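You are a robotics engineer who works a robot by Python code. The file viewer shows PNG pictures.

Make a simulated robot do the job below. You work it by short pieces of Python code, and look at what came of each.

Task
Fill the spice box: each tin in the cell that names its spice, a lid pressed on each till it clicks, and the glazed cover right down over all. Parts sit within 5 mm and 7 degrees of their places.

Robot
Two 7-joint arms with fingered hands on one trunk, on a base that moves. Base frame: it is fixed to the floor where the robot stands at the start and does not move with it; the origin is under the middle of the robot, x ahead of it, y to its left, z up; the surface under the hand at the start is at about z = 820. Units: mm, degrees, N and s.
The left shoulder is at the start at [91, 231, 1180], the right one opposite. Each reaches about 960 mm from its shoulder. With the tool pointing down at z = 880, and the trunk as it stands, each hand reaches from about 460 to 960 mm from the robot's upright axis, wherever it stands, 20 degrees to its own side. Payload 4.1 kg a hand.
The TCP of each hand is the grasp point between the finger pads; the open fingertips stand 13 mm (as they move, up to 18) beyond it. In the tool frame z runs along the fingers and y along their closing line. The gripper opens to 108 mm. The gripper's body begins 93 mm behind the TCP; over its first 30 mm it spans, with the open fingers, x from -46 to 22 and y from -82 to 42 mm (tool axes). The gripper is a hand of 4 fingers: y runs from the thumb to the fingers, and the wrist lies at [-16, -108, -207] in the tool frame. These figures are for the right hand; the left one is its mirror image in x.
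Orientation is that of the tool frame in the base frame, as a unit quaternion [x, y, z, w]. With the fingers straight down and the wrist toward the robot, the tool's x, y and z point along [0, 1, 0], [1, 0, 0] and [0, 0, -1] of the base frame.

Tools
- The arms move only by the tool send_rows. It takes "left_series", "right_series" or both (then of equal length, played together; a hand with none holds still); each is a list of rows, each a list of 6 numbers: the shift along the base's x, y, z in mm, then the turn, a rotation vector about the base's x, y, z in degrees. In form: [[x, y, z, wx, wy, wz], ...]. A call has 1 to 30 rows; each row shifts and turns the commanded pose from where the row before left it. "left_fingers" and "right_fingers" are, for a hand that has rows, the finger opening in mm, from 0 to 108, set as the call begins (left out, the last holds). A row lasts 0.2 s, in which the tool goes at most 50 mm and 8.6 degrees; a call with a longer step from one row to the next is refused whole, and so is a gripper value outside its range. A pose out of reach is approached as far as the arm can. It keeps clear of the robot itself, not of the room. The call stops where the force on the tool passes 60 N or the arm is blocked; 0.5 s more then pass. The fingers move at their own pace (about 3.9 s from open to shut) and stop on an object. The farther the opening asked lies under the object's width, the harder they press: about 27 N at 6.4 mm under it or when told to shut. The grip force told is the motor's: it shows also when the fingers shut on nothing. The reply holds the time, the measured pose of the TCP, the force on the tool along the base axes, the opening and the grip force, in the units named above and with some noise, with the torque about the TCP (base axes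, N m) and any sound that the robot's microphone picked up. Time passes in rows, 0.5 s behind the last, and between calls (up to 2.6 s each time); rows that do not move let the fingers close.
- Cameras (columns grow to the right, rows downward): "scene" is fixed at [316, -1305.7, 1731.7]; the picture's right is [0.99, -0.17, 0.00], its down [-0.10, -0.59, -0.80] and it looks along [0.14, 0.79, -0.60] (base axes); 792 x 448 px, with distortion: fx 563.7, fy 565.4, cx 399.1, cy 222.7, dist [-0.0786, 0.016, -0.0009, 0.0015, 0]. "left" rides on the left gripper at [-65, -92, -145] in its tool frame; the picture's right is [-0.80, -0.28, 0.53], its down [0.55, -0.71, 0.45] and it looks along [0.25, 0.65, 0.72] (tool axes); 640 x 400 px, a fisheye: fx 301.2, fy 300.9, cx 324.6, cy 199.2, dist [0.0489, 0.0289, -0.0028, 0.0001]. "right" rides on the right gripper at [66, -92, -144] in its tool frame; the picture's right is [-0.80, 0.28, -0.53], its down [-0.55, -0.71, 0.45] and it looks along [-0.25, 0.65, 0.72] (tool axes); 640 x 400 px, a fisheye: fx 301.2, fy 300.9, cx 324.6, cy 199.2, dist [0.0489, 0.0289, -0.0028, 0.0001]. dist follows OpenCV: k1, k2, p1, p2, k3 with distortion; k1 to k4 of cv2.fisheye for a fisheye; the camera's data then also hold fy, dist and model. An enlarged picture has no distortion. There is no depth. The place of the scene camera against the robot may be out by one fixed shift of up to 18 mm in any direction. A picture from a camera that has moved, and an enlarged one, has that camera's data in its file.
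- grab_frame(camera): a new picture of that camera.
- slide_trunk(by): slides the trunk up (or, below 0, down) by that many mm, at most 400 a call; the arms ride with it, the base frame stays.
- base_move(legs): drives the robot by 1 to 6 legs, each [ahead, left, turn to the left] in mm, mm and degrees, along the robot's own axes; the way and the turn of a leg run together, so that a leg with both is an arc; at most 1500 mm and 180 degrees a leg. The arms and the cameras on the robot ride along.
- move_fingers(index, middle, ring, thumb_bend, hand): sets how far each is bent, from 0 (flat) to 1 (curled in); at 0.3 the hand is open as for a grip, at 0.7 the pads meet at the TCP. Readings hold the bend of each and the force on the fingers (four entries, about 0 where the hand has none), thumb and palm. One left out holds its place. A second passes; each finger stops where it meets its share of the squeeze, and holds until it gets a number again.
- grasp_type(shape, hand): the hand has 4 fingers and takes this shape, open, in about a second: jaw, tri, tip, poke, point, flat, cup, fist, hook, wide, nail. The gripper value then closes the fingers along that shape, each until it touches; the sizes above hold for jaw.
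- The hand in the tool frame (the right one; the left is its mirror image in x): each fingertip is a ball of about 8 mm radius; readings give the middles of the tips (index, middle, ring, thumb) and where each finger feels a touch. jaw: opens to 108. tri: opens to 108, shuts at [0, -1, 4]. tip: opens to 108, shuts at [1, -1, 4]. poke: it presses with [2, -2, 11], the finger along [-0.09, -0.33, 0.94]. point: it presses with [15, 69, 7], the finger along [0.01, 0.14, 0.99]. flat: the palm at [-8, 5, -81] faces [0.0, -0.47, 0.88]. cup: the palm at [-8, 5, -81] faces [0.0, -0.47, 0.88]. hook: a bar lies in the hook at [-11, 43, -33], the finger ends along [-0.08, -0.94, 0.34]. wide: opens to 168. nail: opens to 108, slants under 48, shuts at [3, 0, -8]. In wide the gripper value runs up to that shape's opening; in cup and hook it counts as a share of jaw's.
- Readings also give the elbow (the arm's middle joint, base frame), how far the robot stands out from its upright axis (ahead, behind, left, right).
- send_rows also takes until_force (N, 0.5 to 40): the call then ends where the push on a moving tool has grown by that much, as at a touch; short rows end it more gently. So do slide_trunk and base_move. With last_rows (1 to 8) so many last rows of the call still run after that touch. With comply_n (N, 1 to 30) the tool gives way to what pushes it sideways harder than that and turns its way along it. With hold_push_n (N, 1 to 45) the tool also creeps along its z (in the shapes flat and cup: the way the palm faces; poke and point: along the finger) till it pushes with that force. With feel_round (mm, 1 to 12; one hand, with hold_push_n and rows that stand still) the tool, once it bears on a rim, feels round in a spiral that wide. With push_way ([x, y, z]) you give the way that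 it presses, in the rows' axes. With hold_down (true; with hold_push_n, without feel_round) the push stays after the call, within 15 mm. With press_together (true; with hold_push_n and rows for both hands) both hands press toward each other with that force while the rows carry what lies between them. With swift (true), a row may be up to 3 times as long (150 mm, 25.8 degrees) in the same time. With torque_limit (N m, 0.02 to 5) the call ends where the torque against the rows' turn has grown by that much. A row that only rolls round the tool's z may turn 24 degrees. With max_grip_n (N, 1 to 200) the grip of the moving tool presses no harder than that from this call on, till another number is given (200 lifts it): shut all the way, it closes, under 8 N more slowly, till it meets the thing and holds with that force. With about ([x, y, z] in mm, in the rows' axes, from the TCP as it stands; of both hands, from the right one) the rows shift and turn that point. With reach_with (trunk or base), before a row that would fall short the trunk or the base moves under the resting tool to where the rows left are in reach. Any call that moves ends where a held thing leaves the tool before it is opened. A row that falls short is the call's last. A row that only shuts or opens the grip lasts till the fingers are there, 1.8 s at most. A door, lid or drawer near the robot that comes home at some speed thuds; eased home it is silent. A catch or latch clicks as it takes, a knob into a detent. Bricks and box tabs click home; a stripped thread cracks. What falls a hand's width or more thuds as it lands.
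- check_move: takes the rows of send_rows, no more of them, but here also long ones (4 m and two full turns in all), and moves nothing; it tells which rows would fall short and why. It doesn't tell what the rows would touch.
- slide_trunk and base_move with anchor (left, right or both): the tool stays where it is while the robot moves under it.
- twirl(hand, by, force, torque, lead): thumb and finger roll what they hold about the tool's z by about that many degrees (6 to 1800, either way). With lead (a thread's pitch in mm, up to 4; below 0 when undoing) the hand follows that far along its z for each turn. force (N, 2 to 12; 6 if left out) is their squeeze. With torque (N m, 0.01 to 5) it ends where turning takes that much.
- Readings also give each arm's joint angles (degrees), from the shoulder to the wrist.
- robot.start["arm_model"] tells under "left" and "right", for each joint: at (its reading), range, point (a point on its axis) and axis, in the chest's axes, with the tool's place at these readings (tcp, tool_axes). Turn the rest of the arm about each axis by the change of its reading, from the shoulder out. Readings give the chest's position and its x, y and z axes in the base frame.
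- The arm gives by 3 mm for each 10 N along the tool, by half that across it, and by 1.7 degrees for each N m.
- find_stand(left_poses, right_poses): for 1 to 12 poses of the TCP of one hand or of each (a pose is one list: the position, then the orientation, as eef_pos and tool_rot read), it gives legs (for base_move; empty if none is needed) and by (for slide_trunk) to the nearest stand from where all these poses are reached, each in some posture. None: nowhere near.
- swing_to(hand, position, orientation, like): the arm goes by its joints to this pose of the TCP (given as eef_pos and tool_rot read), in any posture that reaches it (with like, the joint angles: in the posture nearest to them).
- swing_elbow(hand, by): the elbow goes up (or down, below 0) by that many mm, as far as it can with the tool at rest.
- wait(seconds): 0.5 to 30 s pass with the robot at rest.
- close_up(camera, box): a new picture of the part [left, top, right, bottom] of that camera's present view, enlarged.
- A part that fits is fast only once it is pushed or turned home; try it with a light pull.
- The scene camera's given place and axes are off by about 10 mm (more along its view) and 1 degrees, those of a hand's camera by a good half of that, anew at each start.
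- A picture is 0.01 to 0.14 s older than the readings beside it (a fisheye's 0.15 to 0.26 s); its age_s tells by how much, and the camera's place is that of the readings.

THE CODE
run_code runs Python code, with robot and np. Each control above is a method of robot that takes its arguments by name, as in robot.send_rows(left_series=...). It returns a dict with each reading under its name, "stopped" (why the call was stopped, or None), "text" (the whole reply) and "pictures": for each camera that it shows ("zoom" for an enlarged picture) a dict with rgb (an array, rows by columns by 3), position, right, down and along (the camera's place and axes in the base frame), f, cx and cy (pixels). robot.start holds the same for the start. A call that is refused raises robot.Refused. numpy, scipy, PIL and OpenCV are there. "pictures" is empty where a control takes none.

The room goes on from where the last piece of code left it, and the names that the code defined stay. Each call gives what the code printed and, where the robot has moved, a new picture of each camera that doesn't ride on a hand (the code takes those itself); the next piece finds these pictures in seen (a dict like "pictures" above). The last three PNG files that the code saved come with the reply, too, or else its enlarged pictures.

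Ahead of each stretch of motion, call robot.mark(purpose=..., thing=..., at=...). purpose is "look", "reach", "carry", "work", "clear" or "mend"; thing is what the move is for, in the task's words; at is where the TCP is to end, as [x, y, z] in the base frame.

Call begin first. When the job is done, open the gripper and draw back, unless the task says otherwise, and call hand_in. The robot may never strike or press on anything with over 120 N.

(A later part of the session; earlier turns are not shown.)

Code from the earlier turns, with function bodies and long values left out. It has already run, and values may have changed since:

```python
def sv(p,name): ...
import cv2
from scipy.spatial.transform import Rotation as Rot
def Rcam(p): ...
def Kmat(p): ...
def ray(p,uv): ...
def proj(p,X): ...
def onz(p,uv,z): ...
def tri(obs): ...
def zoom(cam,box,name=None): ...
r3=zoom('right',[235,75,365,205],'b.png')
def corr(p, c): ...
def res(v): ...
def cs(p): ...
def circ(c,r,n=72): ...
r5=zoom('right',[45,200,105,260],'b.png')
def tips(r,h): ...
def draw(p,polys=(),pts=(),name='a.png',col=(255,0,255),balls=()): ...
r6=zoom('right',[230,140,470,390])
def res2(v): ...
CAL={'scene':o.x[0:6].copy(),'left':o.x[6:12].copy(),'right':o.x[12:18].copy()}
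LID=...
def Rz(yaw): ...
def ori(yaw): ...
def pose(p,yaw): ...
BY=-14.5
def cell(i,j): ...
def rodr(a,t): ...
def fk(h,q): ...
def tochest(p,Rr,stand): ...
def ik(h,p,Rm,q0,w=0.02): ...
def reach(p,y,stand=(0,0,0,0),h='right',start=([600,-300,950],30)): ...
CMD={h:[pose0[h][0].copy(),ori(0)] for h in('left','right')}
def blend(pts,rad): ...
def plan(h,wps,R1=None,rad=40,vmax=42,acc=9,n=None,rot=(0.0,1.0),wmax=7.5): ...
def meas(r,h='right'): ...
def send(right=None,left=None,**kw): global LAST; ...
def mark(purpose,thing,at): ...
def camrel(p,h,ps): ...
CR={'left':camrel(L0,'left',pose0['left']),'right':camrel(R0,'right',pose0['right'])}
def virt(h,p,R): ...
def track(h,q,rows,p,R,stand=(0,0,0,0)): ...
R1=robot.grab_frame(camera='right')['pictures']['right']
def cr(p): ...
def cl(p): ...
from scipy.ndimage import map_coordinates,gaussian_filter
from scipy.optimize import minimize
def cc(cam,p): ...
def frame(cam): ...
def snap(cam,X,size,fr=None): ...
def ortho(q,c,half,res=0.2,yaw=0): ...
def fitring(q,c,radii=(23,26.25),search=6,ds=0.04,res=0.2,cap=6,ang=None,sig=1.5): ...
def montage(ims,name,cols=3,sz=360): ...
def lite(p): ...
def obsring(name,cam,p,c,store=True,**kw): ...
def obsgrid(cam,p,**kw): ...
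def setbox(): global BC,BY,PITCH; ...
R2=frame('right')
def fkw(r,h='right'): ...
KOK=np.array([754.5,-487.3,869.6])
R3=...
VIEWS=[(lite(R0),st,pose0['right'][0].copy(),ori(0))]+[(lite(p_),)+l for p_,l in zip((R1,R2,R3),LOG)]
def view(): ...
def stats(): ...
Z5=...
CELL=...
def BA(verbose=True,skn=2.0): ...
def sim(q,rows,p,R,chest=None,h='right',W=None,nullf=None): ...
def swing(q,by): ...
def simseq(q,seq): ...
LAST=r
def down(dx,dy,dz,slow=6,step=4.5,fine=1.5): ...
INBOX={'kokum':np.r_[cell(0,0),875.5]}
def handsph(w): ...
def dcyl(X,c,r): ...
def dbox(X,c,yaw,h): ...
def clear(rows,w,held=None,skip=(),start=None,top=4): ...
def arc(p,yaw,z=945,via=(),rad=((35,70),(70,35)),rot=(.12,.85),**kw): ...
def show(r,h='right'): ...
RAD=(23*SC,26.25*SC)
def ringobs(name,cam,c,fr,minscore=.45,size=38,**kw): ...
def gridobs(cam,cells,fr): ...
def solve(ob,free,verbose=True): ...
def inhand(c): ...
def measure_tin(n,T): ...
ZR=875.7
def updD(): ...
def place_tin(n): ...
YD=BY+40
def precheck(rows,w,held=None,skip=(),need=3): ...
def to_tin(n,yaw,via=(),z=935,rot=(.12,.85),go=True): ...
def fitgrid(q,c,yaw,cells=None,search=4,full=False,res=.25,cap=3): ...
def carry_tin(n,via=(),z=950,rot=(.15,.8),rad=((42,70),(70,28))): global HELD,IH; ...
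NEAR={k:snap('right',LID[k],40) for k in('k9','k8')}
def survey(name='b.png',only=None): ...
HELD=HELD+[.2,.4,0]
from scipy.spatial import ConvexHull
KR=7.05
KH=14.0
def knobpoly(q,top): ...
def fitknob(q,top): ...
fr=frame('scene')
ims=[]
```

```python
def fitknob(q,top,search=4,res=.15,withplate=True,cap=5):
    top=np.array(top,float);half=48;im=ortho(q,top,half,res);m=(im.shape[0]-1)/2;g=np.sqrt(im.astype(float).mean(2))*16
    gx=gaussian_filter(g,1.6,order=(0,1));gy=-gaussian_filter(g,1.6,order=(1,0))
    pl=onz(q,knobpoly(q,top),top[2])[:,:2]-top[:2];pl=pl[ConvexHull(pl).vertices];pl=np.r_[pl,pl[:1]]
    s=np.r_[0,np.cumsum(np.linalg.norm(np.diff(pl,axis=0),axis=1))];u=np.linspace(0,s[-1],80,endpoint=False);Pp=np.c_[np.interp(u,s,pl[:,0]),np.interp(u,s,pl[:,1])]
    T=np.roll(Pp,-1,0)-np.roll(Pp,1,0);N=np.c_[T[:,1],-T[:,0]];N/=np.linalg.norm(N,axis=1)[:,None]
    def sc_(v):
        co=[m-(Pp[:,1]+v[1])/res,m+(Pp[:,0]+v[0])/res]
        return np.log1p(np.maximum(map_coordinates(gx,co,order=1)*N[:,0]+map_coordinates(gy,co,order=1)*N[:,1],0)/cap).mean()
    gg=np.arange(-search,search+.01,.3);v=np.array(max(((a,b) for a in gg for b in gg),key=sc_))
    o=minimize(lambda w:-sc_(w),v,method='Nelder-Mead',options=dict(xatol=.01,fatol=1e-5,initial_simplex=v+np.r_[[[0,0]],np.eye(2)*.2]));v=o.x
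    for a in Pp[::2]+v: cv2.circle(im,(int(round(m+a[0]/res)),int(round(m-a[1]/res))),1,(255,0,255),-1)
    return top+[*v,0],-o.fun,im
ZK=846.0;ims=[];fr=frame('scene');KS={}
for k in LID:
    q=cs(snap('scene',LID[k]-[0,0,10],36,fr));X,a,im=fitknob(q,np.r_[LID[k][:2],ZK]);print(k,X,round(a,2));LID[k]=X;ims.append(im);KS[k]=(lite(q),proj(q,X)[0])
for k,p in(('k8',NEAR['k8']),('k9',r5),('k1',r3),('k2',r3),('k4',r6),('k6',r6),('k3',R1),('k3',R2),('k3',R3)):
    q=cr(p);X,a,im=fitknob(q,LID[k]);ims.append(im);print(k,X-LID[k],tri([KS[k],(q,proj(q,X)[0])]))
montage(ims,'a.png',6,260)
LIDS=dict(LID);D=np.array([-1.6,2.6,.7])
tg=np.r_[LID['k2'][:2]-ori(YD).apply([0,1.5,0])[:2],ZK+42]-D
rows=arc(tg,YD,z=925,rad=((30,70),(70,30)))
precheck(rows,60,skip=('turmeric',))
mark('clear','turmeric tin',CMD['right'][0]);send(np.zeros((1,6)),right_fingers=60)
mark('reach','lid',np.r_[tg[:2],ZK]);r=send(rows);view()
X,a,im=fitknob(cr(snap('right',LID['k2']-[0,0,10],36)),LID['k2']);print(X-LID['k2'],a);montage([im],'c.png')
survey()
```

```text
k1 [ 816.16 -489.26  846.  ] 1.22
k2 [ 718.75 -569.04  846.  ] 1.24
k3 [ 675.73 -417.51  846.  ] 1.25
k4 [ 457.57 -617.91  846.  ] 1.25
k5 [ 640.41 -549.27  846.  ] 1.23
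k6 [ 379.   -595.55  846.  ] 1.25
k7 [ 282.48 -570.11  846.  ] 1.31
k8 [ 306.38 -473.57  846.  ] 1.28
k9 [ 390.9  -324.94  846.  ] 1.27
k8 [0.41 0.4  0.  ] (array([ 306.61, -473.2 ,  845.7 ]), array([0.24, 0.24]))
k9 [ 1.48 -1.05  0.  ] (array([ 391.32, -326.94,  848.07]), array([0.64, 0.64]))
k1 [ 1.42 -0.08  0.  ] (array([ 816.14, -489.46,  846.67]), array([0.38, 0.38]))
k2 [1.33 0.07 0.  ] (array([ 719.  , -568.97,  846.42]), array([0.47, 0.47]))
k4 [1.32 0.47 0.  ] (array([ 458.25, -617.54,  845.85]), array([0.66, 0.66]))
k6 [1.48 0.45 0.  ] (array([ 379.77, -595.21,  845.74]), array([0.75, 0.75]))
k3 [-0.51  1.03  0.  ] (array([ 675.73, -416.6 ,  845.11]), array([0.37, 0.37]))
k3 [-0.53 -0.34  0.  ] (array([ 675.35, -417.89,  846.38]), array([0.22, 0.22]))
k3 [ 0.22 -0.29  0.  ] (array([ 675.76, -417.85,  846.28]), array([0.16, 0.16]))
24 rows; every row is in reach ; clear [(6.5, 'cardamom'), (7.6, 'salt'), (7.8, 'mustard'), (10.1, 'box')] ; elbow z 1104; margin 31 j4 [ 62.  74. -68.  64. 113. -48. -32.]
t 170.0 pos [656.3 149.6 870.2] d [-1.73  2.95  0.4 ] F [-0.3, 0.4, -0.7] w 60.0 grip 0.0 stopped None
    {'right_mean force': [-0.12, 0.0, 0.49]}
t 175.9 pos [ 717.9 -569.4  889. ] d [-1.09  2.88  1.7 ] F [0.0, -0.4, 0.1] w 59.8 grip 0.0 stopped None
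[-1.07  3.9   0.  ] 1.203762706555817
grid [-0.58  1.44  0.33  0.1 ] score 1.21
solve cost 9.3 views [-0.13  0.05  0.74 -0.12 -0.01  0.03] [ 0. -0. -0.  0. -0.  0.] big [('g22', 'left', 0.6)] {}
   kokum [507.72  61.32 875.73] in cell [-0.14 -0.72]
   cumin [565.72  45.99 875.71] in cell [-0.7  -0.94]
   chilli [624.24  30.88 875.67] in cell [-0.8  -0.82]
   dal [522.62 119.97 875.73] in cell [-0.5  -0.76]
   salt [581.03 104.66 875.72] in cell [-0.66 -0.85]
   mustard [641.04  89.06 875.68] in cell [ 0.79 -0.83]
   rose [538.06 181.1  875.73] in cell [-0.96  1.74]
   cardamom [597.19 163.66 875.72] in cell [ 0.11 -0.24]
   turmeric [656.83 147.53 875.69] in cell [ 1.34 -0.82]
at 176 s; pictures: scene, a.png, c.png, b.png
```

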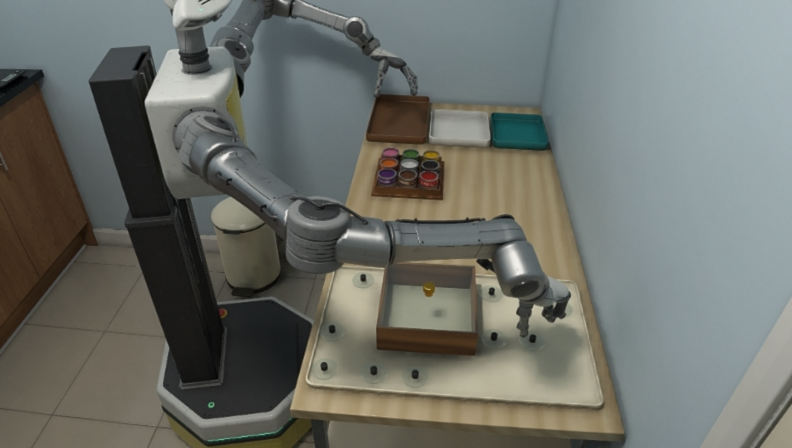

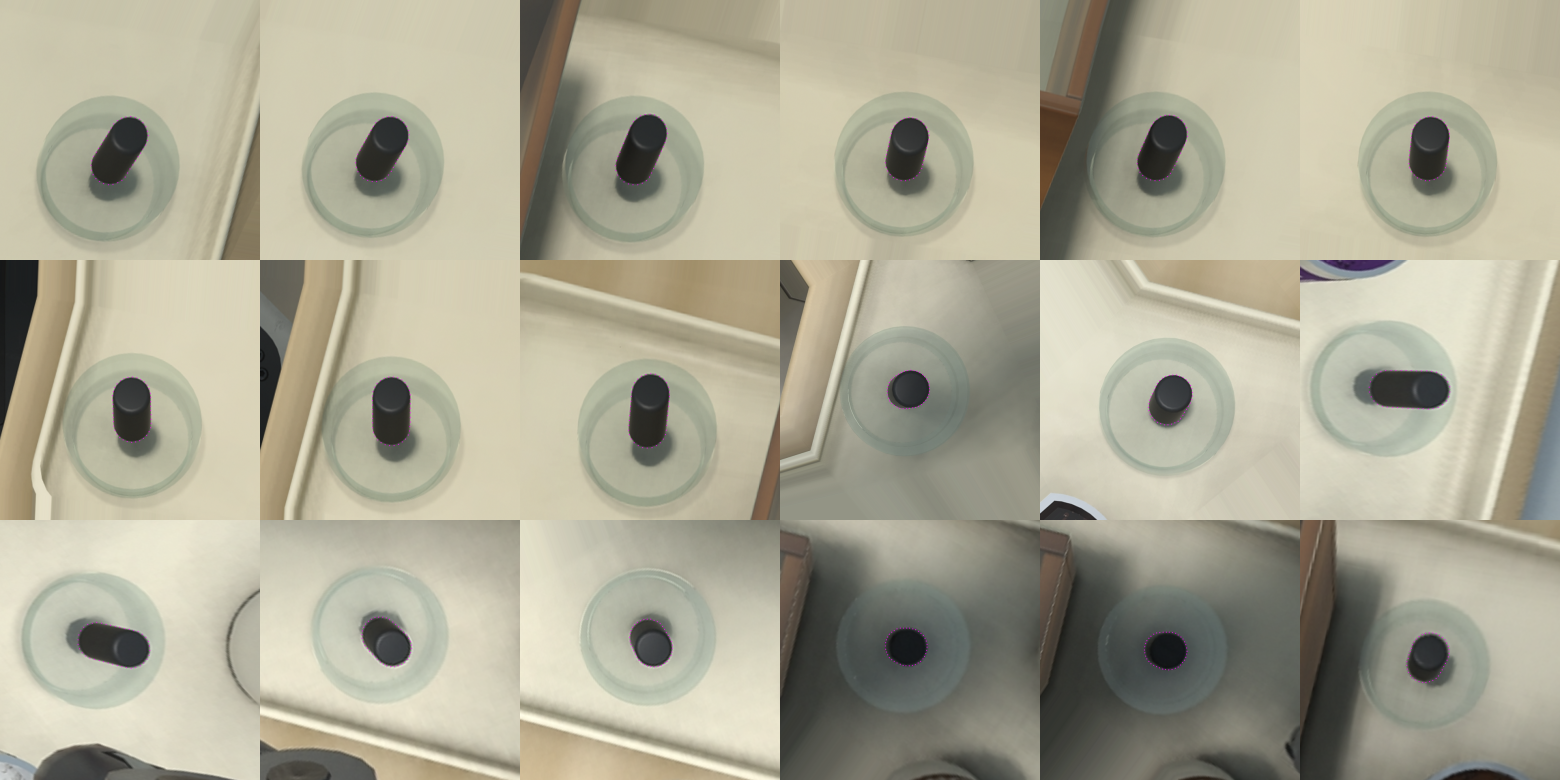

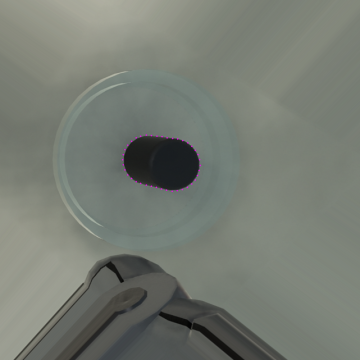

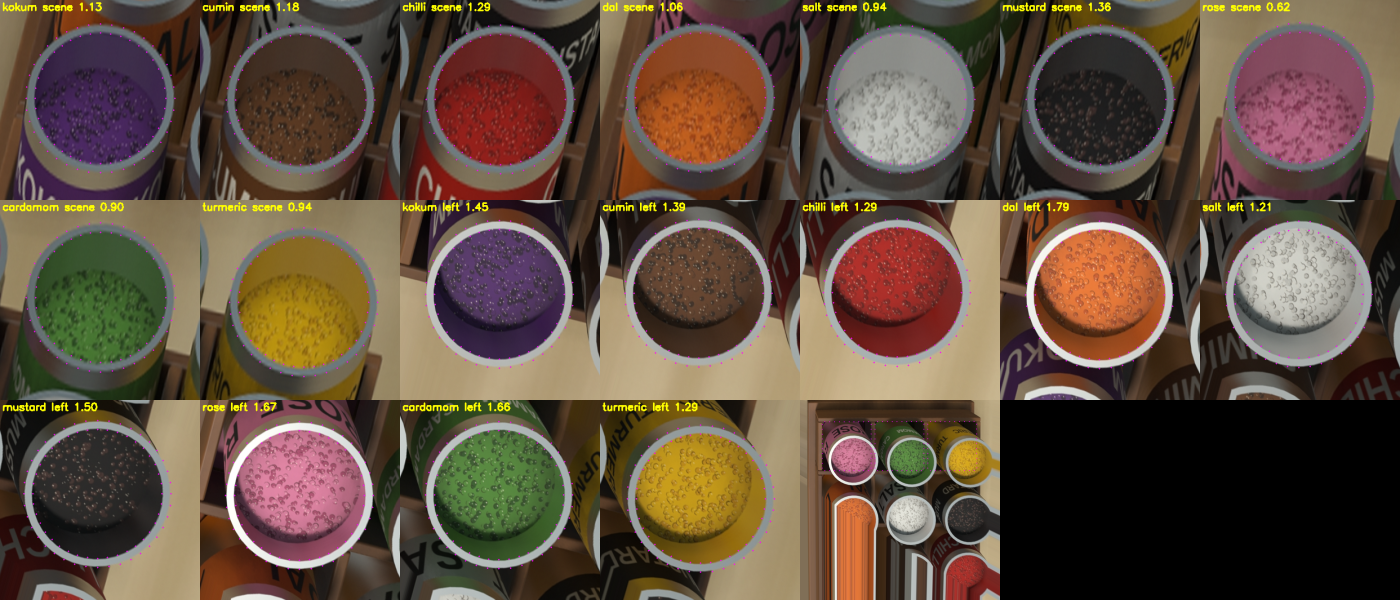

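```python
A_=np.array([np.r_[camrel(p,'right',(meas(r_)[0],meas(r_)[1].as_matrix()))[0],Rot.from_matrix(CR['right'][1].T@R.as_matrix().T@Rcam(p)).as_rotvec(degrees=True)] for p,r_,c,R in VIEWS])
print(len(A_),A_.mean(0),A_.std(0),A_[-1]);print(stats()[-12:,:6]);print(stats().std(0))
Rn=CR['right'][1]@Rot.from_rotvec(A_.mean(0)[3:],degrees=True).as_matrix();Pn=A_.mean(0)[:3]
HEp=Pn+Rn@CAL['right'][:3];HER=Rn@Rot.from_rotvec(CAL['right'][3:],degrees=True).as_matrix();print(HEp)
def intool(q,X,zt):
    d=HER@Rcam(q).T@(X-q['position']);return HEp+d/d[2]*(zt-HEp[2])
q=cr(snap('right',LID['k2']-[0,0,10],36));X,a,im=fitknob(q,LID['k2'],search=7);print(X-LID['k2'],intool(q,X,42.5))
X,a,im2=fitknob(cs(snap('scene',LID['k2']-[0,0,10],36)),LID['k2'],search=7);print(X-LID['k2'],a)
q=cr(Z5);print('kokum tin in tool',intool(q,fitring(q,KOK,radii=RAD)[0],-5.5))
```

```text
34 [  65.43  -91.07 -146.13    0.07   -0.24   -0.21] [1.1  0.93 0.71 0.13 0.12 0.17] [  66.87  -91.28 -145.31   -0.05   -0.26   -0.3 ]
[[-1.02  3.03 -0.78 -0.82  4.63  1.92]
 [-2.48  4.64 -0.2  -0.86  2.39  1.7 ]
 [-2.71  2.37 -0.49 -2.01  0.87  2.51]
 [-0.41  1.72  1.41 -0.61  0.62  4.51]
 [-0.75  2.13  1.1  -1.83  1.18  3.8 ]
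 [-0.17  1.98  1.69  0.65  2.63  3.59]
 [-1.57  1.69  0.59 -0.55  2.54  3.89]
 [-0.74  4.18  0.6   0.08  4.64  2.8 ]
 [-2.77  5.56  0.08 -0.05  3.41  3.78]
 [-2.48  3.23  1.78  0.34  2.18  4.48]
 [-1.74  2.64 -0.8  -0.72  3.39  2.  ]
 [-1.09  2.88  1.7  -0.47  3.74  3.3 ]]
[0.86 1.22 1.51 0.99 1.4  1.66 0.13 0.1  0.16 0.17 0.1  0.16]
[  67.72  -91.93 -145.1 ]
[-1.07  3.9   0.  ] [ 3.06  2.12 42.5 ]
[0.03 0.04 0.  ] 1.1528165419592082
kokum tin in tool [-0.8  -1.48 -5.5 ]
at 176 s; pictures: 598_zoom.png, 600_zoom.png
```

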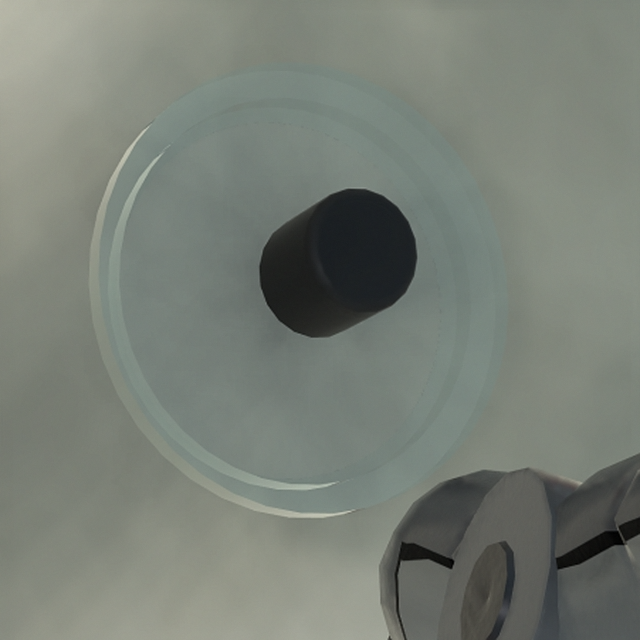

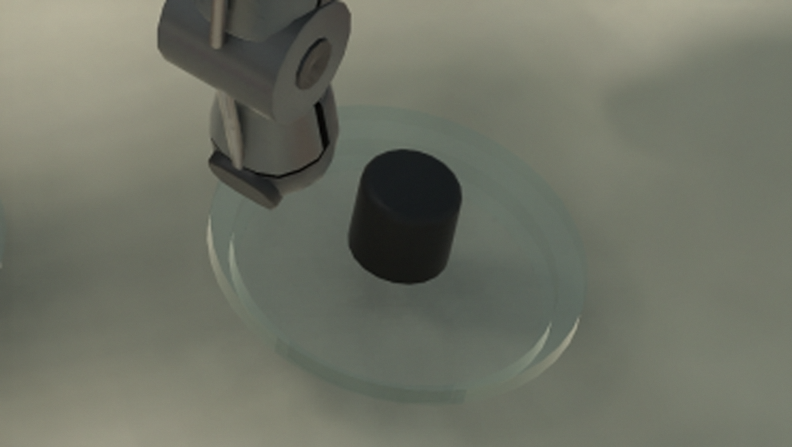

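```python
KT=np.array([-.5,1.0,0])
dv=CMD['right'][1].apply(np.array([3.06,2.12,0])-KT)
r=send(down(dv[0],dv[1],47,slow=7.5,step=5),right_fingers=26,until_force=2.5)
if r['stopped']: CMD['right'][0][2]=meas(r)[0][2]-0.7
print(r['right_fingertips'],r['right_finger forces'])
q=cr(snap('right',LID['k2']-[0,0,5],40));X,a,im=fitknob(q,LID['k2'],search=7);print(X-LID['k2'],a,intool(q,X,meas(r)[0][2]-ZK))
sv(q,'a.png');p=snap('scene',LID['k2']+[0,0,10],55);sv(p,'b.png')
```

```text
t 179.1 pos [ 717.3 -566.2  844.9] d [-1.18  2.39  4.6 ] F [0.8, 0.0, 1.0] w 25.9 grip 0.1 stopped stopped in row 13 (right hand): the force on the tool changed by as much as was asked; the commanded pose now lies on the row's line, as far along as the tool got
    {'right_touch': [None, [-13.4, 18.3, 13.7], None, None]}
[[10.0, 20.6, 3.5], [-8.5, 20.8, 4.4], [-26.7, -8.3, -59.8], [-1.6, -20.5, 2.6]] [0.0, 0.4, 0.0, 0.1, 0.0, 0.0]
[0.5  0.96 0.  ] 1.2159527979844136 [-1.56 -0.2  -1.1 ]
at 179 s; pictures: scene, a.png, b.png
```

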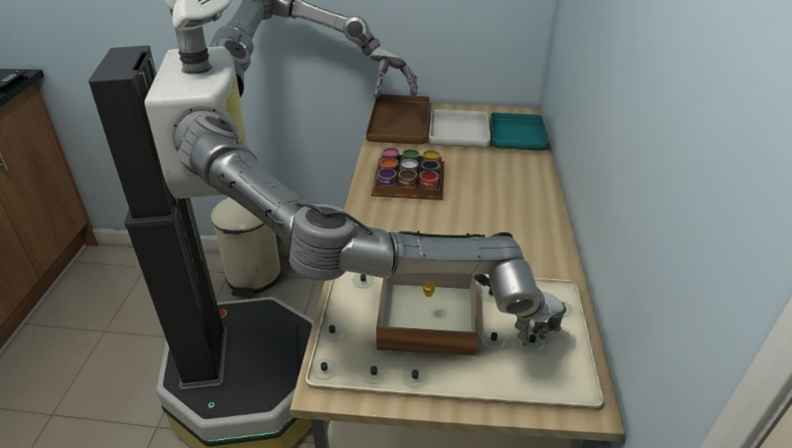

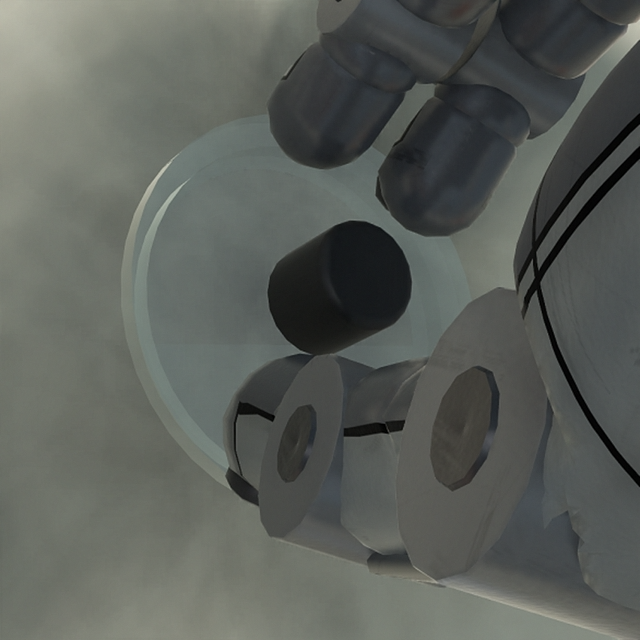

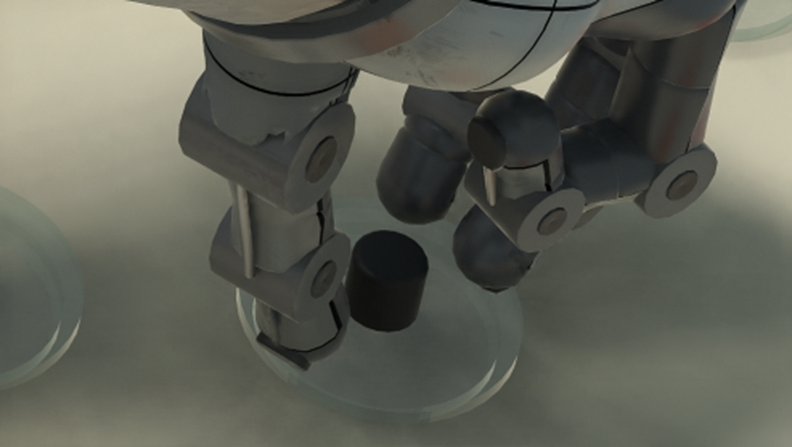

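```python
r=send(np.zeros((1,6)),right_fingers=0,max_grip_n=12);print(r['right_fingertips'],r['right_finger forces'])
q=cr(snap('right',LID['k2']-[0,0,5],40));X,a,im=fitknob(q,LID['k2'],search=7);print(X-LID['k2'],a,intool(q,X,meas(r)[0][2]-ZK))
def lidpolys(X): return [circ(X,KR),circ(X-[0,0,14],26.3),circ(X-[0,0,20],22.3)]
draw(q,polys=lidpolys(X),name='a.png');p=snap('scene',LID['k2']+[0,0,0],45);draw(cs(p),polys=lidpolys(X),name='b.png')
```

```text
t 181.0 pos [ 717.4 -566.6  844.9] d [-1.08  1.99  0.7 ] F [-0.1, -0.1, 1.2] w 5.4 grip 11.7 stopped None
    {'right_mean force': [-0.01, -0.16, 0.78], 'right_touch': [[2.6, 1.8, 2.6], [-7.4, 7.2, 4.5], None, [-1.6, -5.0, 3.2]]}
[[9.1, 4.2, 3.3], [-9.6, 10.6, 3.7], [-27.1, -6.9, -65.1], [1.5, -10.9, 3.4]] [2.9, 8.0, 0.0, 0.0, 9.9, 0.1]
[1.48 0.32 0.  ] 0.33349803138587486 [-3.37  1.21 -1.1 ]
at 181 s; pictures: scene, a.png, b.png
```

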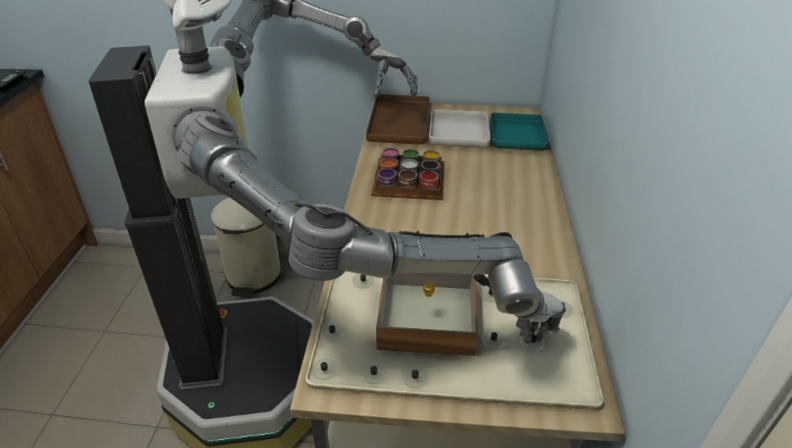

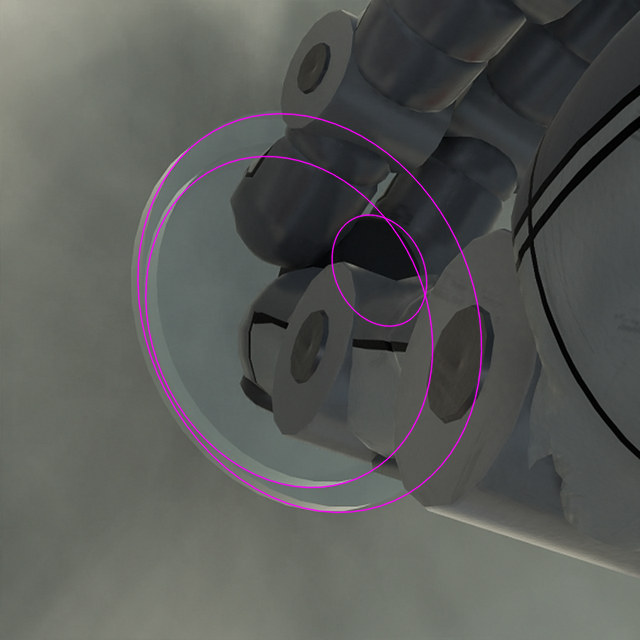

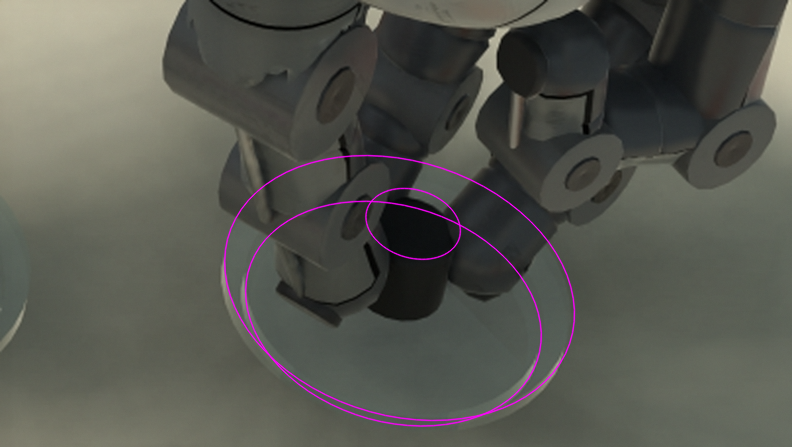

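```python
QG=q;KIN=np.array([-3.2,1.0,-1.1]);LIDS.pop('k2')
DB=np.array([-1.6,2.9,.7])
tg=np.r_[INBOX['kokum'][:2]-ori(YD).apply(KIN)[:2],902]-DB
rows=arc(tg,YD,z=940,rad=((60,70),(70,28)))
precheck(rows,14,held=(19,26.5),skip=('kokum',))
mark('carry','lid for the kokum tin',np.r_[tg[:2],891]);r=send(rows);print(r['right_fingertips'],r['right_finger forces'])
K=meas(r)[0]+ori(YD).apply(KIN)
qr=cr(snap('right',K-[0,0,20],36));ql=cl(snap('left',K-[0,0,20],36))
montage([qr['rgb'],ql['rgb']],'a.png',2,640);montage([draw(q_,polys=lidpolys(K)+[circ(INBOX['kokum'],23.1)],name=None) for q_ in(qr,ql)],'b.png',2,640)
```

```text
23 rows; every row is in reach ; clear [(10.3, 'dal'), (13.4, 'cumin'), (28.1, 'cover'), (33.7, 'box')] ; elbow z 1106; margin 9 j4 [ 75.  35. -83. 130.  38. -83.  89.]
t 186.8 pos [505.9  62.1 902. ] d [-1.14  1.22  0.7 ] F [0.7, -0.4, 0.4] w 6.2 grip 11.6 stopped None
    {'right_touch': [[4.6, 1.4, 3.5], [-6.7, 6.6, 4.0], None, [-0.1, -5.9, 3.2]]}
[[9.1, 4.2, 3.3], [-7.6, 11.3, 3.8], [-26.9, -5.5, -71.3], [1.4, -11.0, 2.1]] [1.9, 9.4, 0.1, 0.0, 10.0, 0.0]
at 187 s; pictures: scene, a.png, b.png
```

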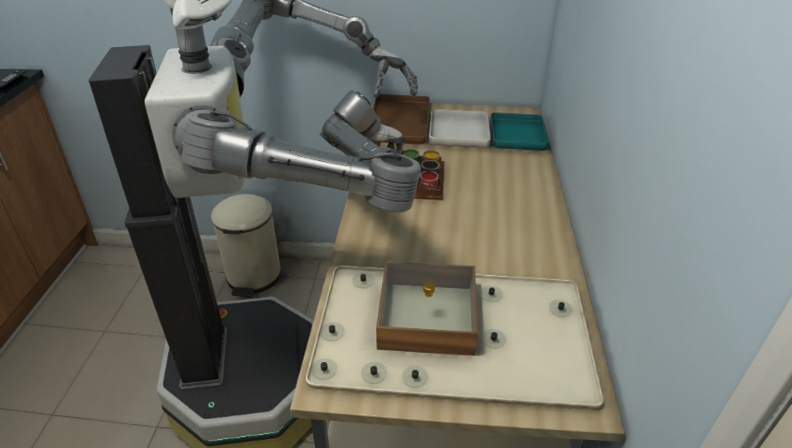

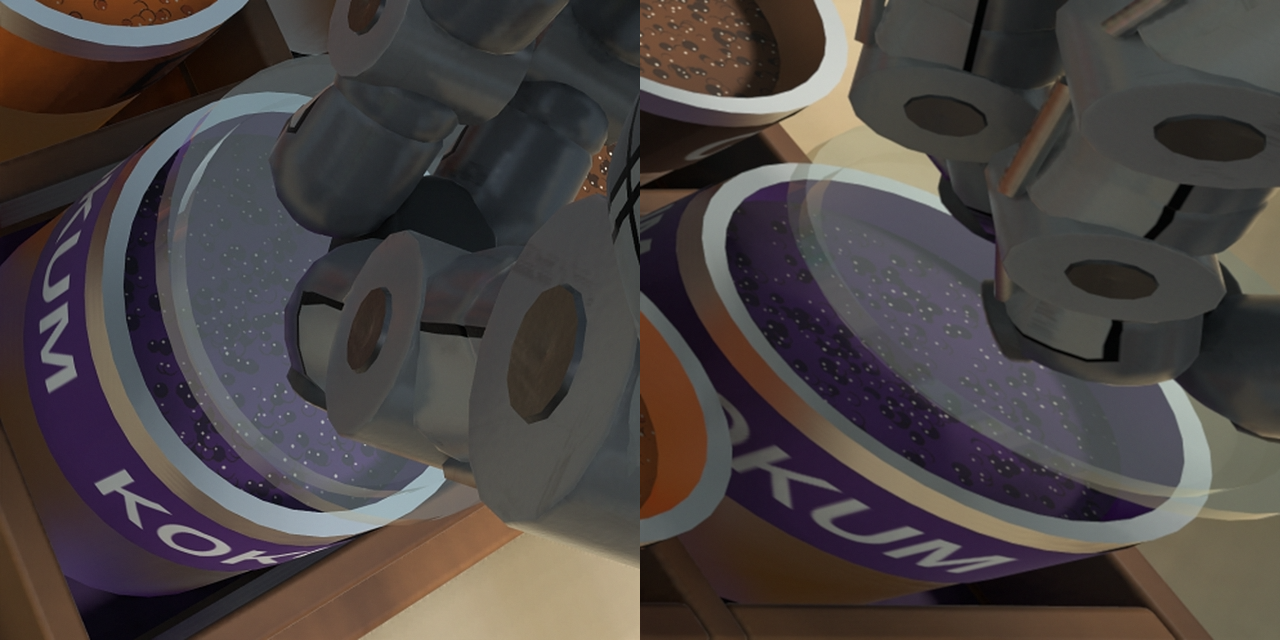

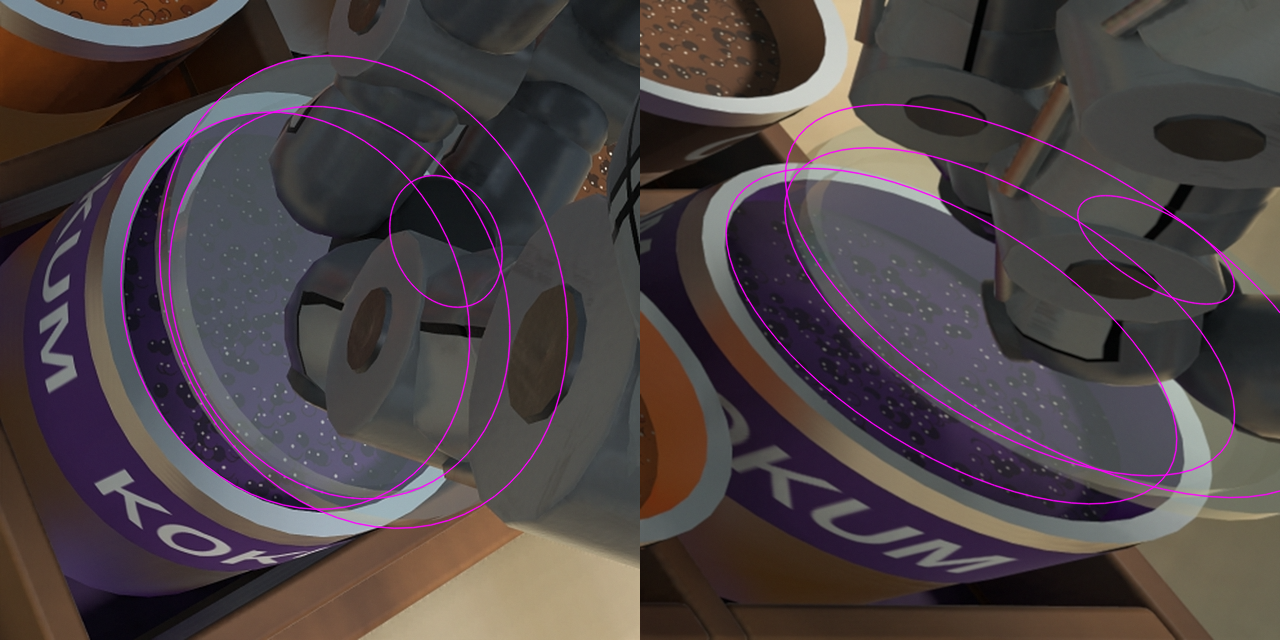

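```python
LC=[(26.2,-14.0),(26.2,-16.0),(22.4,-20.0),(20.8,-20.0)]
def fitlid(q,top,avoid=(),search=3,res=.15,cap=1.0,LC_=None,sig=2.0):
    top=np.array(top,float);c=top-[0,0,15];half=38;im=ortho(q,c,half,res);m=(im.shape[0]-1)/2;f=np.sqrt(im.astype(float))*16
    gx=gaussian_filter(f,(sig,sig,0),order=(0,1,0));gy=-gaussian_filter(f,(sig,sig,0),order=(1,0,0))
    ok=np.ones(im.shape[:2],np.uint8)
    for cx,r_ in avoid:
        a=(onz(q,proj(q,circ(cx,r_,120)),c[2])-c)[:,:2];cv2.polylines(ok,[np.round(np.c_[m+a[:,0]/res,m-a[:,1]/res]).astype(np.int32)],True,0,9)
    gx*=ok[...,None];gy*=ok[...,None]
    n=240;t=np.linspace(0,2*np.pi,n,endpoint=False)
    Pp=np.concatenate([(onz(q,proj(q,circ(top+[0,0,z],r_,n)),c[2])-c)[:,:2] for r_,z in(LC_ or LC)]);N=np.tile(np.c_[np.cos(t),np.sin(t)],(len(LC_ or LC),1))
    def sc_(v):
        co=[m-(Pp[:,1]+v[1])/res,m+(Pp[:,0]+v[0])/res]
        g=np.array([map_coordinates(gx[...,k],co,order=1)*N[:,0]+map_coordinates(gy[...,k],co,order=1)*N[:,1] for k in range(3)])
        g=np.clip(g,-6,6).reshape(3,-1,12).mean(2)
        return np.log1p(np.linalg.norm(g,axis=0)/cap).mean()
    gg=np.arange(-search,search+.01,.3);v=np.array(max(((a,b) for a in gg for b in gg),key=sc_))
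    o=minimize(lambda w:-sc_(w),v,method='Nelder-Mead',options=dict(xatol=.02,fatol=1e-4,initial_simplex=v+np.r_[[[0,0]],np.eye(2)*.2]));v=o.x
    lo,hi=np.percentile(im,[1,97]);im=np.clip((im-lo)/(hi-lo)*255,0,255).astype(np.uint8)
    for a in Pp[::8]+v: cv2.circle(im,(int(round(m+a[0]/res)),int(round(m-a[1]/res))),1,(255,0,0),-1)
    return top+[*v,0],-o.fun,im
qs=cs(snap('scene',LID['k6']-[0,0,12],32));X,s_,im=fitlid(qs,LID['k6']);print(X-LID['k6'],s_)
# radial and height scan for the lid's edges
g=gaussian_filter(qs['rgb'].astype(float).mean(2),1);Rr=np.arange(18,28,.1);Zz=np.arange(-23,-12,.15)
M=np.array([[np.abs(map_coordinates(g,proj(qs,circ(LID['k6']+[0,0,z],r_+.15,90)).T[::-1],order=1)-map_coordinates(g,proj(qs,circ(LID['k6']+[0,0,z],r_-.15,90)).T[::-1],order=1)).clip(0,5).mean() for r_ in Rr] for z in Zz])
from scipy.ndimage import maximum_filter
for i,j in np.argwhere((M==maximum_filter(M,7))&(M>1.5)): print(round(Rr[j],1),round(Zz[i],1),round(M[i,j],2))
X,s_,im2=fitlid(QG,LID['k2']+[1.5,.3,0]);print(X-LID['k2'],s_,intool(QG,X,-1.1))
montage([im,im2,cv2.cvtColor((M[::-1]/M.max()*255).astype(np.uint8),cv2.COLOR_GRAY2RGB)],'a.png',3,600)
```

```text
[0.09 0.09 0.  ] 0.9126883438386197
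24.5 -23.0 2.01
21.7 -22.3 3.62
27.9 -22.0 1.61
22.5 -21.2 2.78
25.4 -21.2 2.16
21.0 -21.1 4.43
27.6 -20.8 1.6
22.1 -20.5 3.0
22.6 -19.7 3.01
20.3 -19.6 2.76
24.4 -18.8 2.91
27.9 -18.8 1.78
21.4 -18.1 2.73
23.7 -17.9 2.59
25.4 -17.5 2.65
22.6 -16.3 3.91
25.0 -16.3 1.77
26.1 -16.3 3.22
25.4 -15.1 2.19
27.0 -14.6 3.51
24.1 -13.7 2.16
26.1 -13.1 4.4
27.7 -12.7 1.53
25.5 -12.1 3.65
[2.   0.99 0.  ] 0.9112556179817458 [-2.99  1.97 -1.1 ]
at 187 s; pictures: a.png
```

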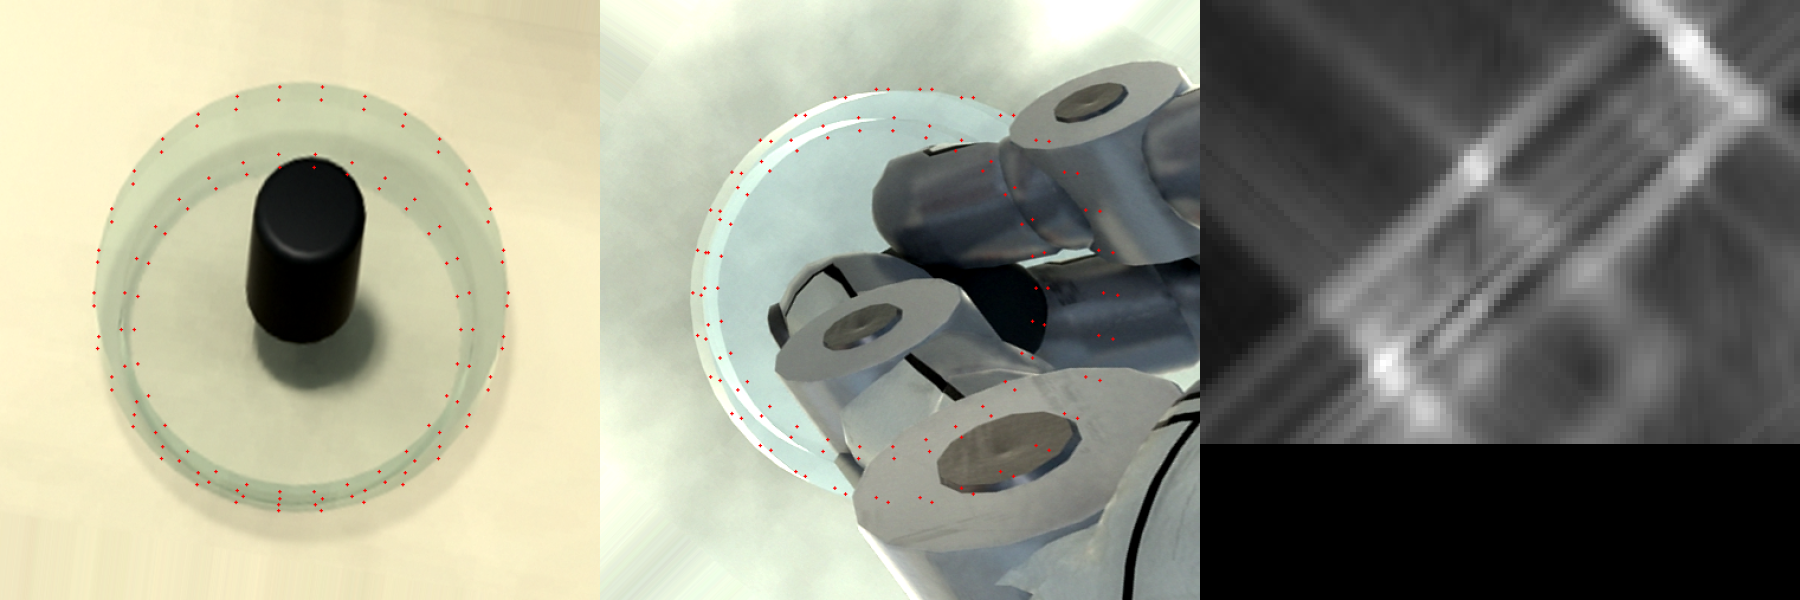

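```python
LC=[(26.15,-13.1),(26.15,-16.3),(22.6,-16.3),(21.0,-21.1)]
LIDDED=[]
def measure_lid(n,K,search=3,name='a.png'):
    T=INBOX[n];ims=[];L=[]
    for cam in('right','left'):
        q=cc(cam,snap(cam,(K-[0,0,15]+T)/2,37))
        X,s_,sco,im=fitring(q,T,radii=RAD,search=4,ds=.03);ims.append(im)
        # shift the camera so that the tin's rim lies where it is known to be
        q=dict(q);q['position']=T+(q['position']-X)/(1+(s_-1)*.7)
        K0=K if cam=='left' or KIN is None else q['position']+Rcam(q)@HER.T@(KIN-HEp)
        if cam=='left': K0=L[0][2]
        Y,sl,im=fitlid(q,K0,avoid=[(T,RAD[0]),(T,RAD[1])],search=search if cam=='left' else 2.1);ims.append(im)
        print(cam,'rim',(X-T)[:2],'%.3f %.2f'%(s_,sco),'lid',Y-T,'moved',(Y-K0)[:2],'%.2f'%sl)
        L.append((q,proj(q,Y-[0,0,16])[0],Y))
    Y,e=tri([l[:2] for l in L]);Y=Y+[0,0,16];print('lid minus tin',Y-T,'miss',e);montage(ims,name,4,450)
    return Y,L[0][2],e[0]
KIN=intool(QG,fitlid(QG,LID['k2']+[1.5,.3,0])[0],-1.1);print(KIN)
K,K1,e=measure_lid('kokum',K)
```

```text
[-3.22  1.52 -1.1 ]
right rim [ 0.2 -0.4] 0.992 0.72 lid [ 0.56 -1.02 27.65] moved [-0.63  0.09] 0.95
left rim [-1.58  1.58] 0.995 0.95 lid [-0.14 -2.48 27.65] moved [-0.7  -1.46] 0.85
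lid minus tin [-0.21 -0.88 28.85] miss [0.08 0.08]
at 187 s; pictures: a.png
```

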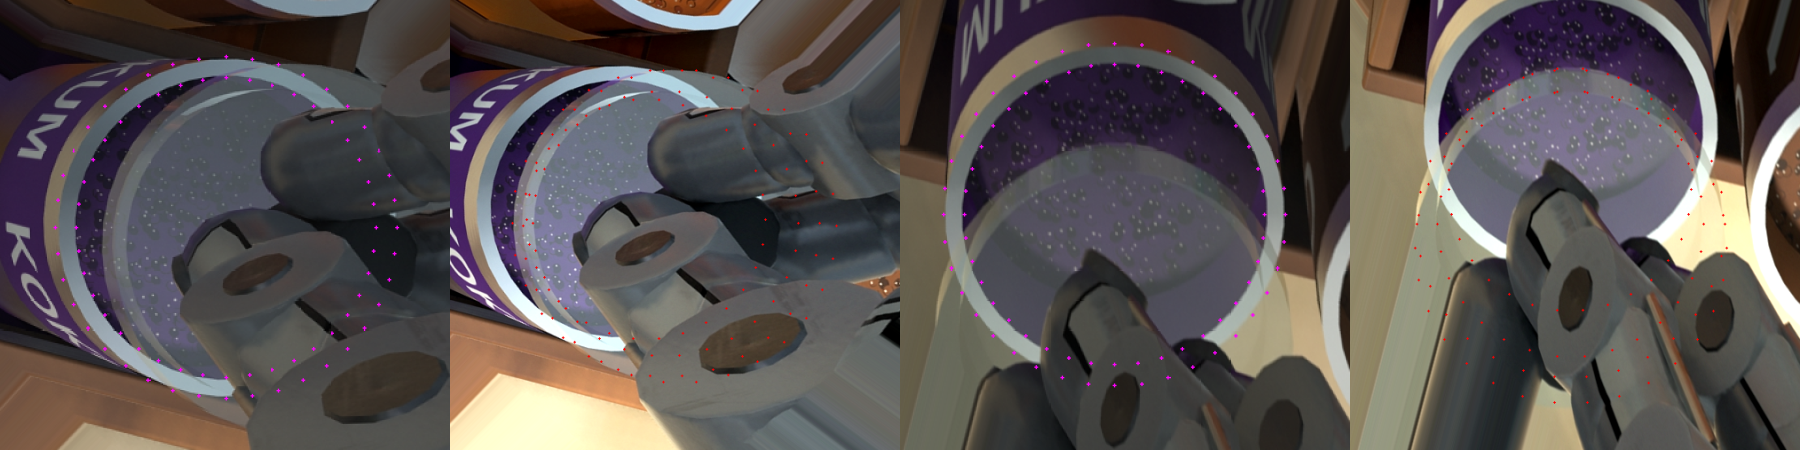

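```python
zm=meas(LAST)[0][2]
mark('work','lid for the kokum tin',np.r_[CMD['right'][0][:2],889])
r=send(down(.2,.9,17,slow=10,fine=1.0),until_force=8)
print(zm-meas(r)[0][2]);print('\n'.join(l for l in r['text'].split('\n') if not l.startswith('left')))
if r['stopped']: CMD['right'][0][2]=meas(r)[0][2]-0.7
def seatview(n,name='a.png'):
    T=INBOX[n];ims=[]
    for cam in('right','left'):
        q=cc(cam,snap(cam,T+[0,0,3],36));ims.append(q['rgb'])
    montage(ims,name,2,640)
seatview('kokum')
```

```text
t 190.1 pos [506.1  63.5 889.9] d [-1.14  1.72  5.6 ] F [1.0, -0.4, 1.4] w 6.8 grip 11.5 stopped stopped in row 13 (right hand): the force on the tool changed by as much as was asked; the commanded pose now lies on the row's line, as far along as the tool got
    {'right_touch': [[3.0, 3.9, 3.0], [-7.3, 6.5, 5.3], None, [0.0, -7.3, 4.0]]}
12.100000000000023
time: 190.1
right_eef_pos: [506.1, 63.5, 889.9]
right_tool_rot: [0.533, 0.846, -0.001, -0.002]
right_force: [1.0, -0.4, 1.4]
right_ft_torque: [-0.01, -0.01, -0.01]
right_gripper_width: 6.8
right_finger_force: 11.5
right_shape: tri
right_bend: [0.71, 0.68, 1.0, 0.67]
right_finger forces: [1.7, 10.1, 0.0, 0.0, 10.4, 0.1]
right_fingertips: [[9.1, 4.2, 3.3], [-10.6, 10.2, 3.4], [-26.9, -5.5, -71.3], [1.4, -11.0, 2.1]]
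right_touch: [[3.0, 3.9, 3.0], [-7.3, 6.5, 5.3], -, [0.0, -7.3, 4.0]]
right_joint angles: [74.0, 33.5, -83.1, 129.5, 36.1, -83.4, 89.1]
right_elbow: [453.4, -335.0, 1098.7]
right joints allow a turn about the tool's z of: [80.0, -250.0]
trunk travel left (down, up): [-660.0, 280.0]
robot x, y, heading: [-1.3, -2.0, -0.3]
stands out: [665.0, 289.0, 680.0, 408.0]
chest position: [4.8, 3.0, 1151.6]
chest axes: [[1.0, 0.0, -0.0035], [0.0, 1.0, -0.0017], [0.0035, 0.0017, 1.0]]
stopped in row 13 (right hand): the force on the tool changed by as much as was asked; the commanded pose now lies on the row's line, as far along as the tool got
at 190 s; pictures: scene, a.png
```

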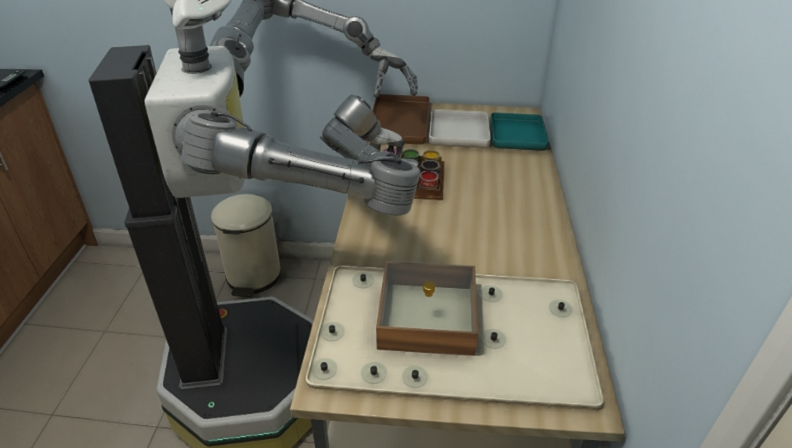

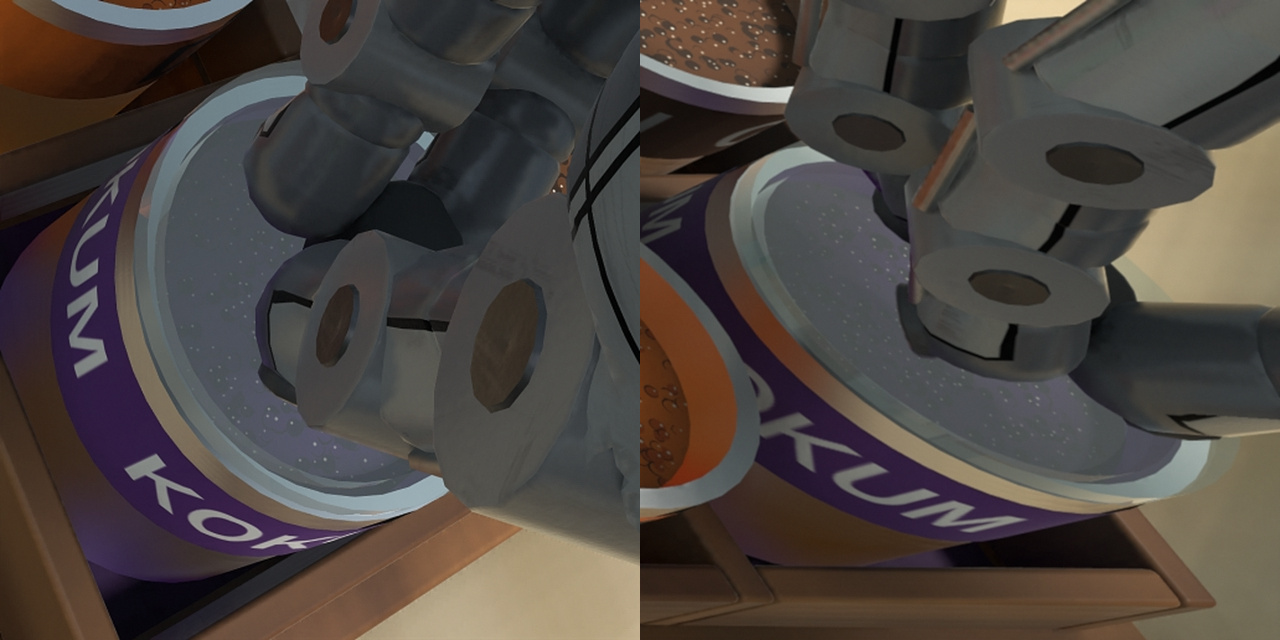

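```python
r=send(np.zeros((6,6)),hold_push_n=20)
print(zm-meas(r)[0][2]);print('\n'.join(l for l in r['text'].split('\n') if not l.startswith('left')))
seatview('kokum')
```

```text
t 191.8 pos [506.5  65.  888.2] d [-0.74  3.22 -1.  ] F [-0.3, -2.7, 18.7] w 6.8 grip 11.8 stopped None
    {'right_mean force': [0.49, -2.58, 16.69], 'right_touch': [[2.5, 3.3, 3.6], [-9.3, 8.4, 6.1], None, [2.2, -9.8, 8.0]], 'heard': 'snap'}
13.799999999999955
time: 191.8
right_eef_pos: [506.5, 65.0, 888.2]
right_tool_rot: [0.533, 0.846, 0.001, -0.001]
right_force: [-0.3, -2.7, 18.7]
right_mean force: [0.49, -2.58, 16.69]
right_ft_torque: [-0.06, 0.11, 0.07]
right_gripper_width: 6.8
right_finger_force: 11.8
right_shape: tri
right_bend: [0.71, 0.68, 1.0, 0.67]
right_finger forces: [5.5, 11.7, 0.0, 0.0, 23.1, 0.0]
right_fingertips: [[7.9, 4.5, 2.5], [-9.9, 10.8, 4.0], [-26.9, -5.5, -71.3], [1.4, -9.5, 2.0]]
right_touch: [[2.5, 3.3, 3.6], [-9.3, 8.4, 6.1], -, [2.2, -9.8, 8.0]]
right_joint angles: [73.7, 33.3, -83.2, 129.1, 35.7, -83.2, 88.8]
right_elbow: [453.8, -339.6, 1095.8]
right joints allow a turn about the tool's z of: [80.0, -250.0]
trunk travel left (down, up): [-660.0, 280.0]
robot x, y, heading: [-1.3, -2.0, -0.3]
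stands out: [664.0, 289.0, 679.0, 408.0]
chest position: [2.3, 1.7, 1153.3]
chest axes: [[1.0, 0.0, -0.0021], [0.0, 1.0, -0.0012], [0.0021, 0.0012, 1.0]]
heard: snap
at 192 s; pictures: scene, a.png
```

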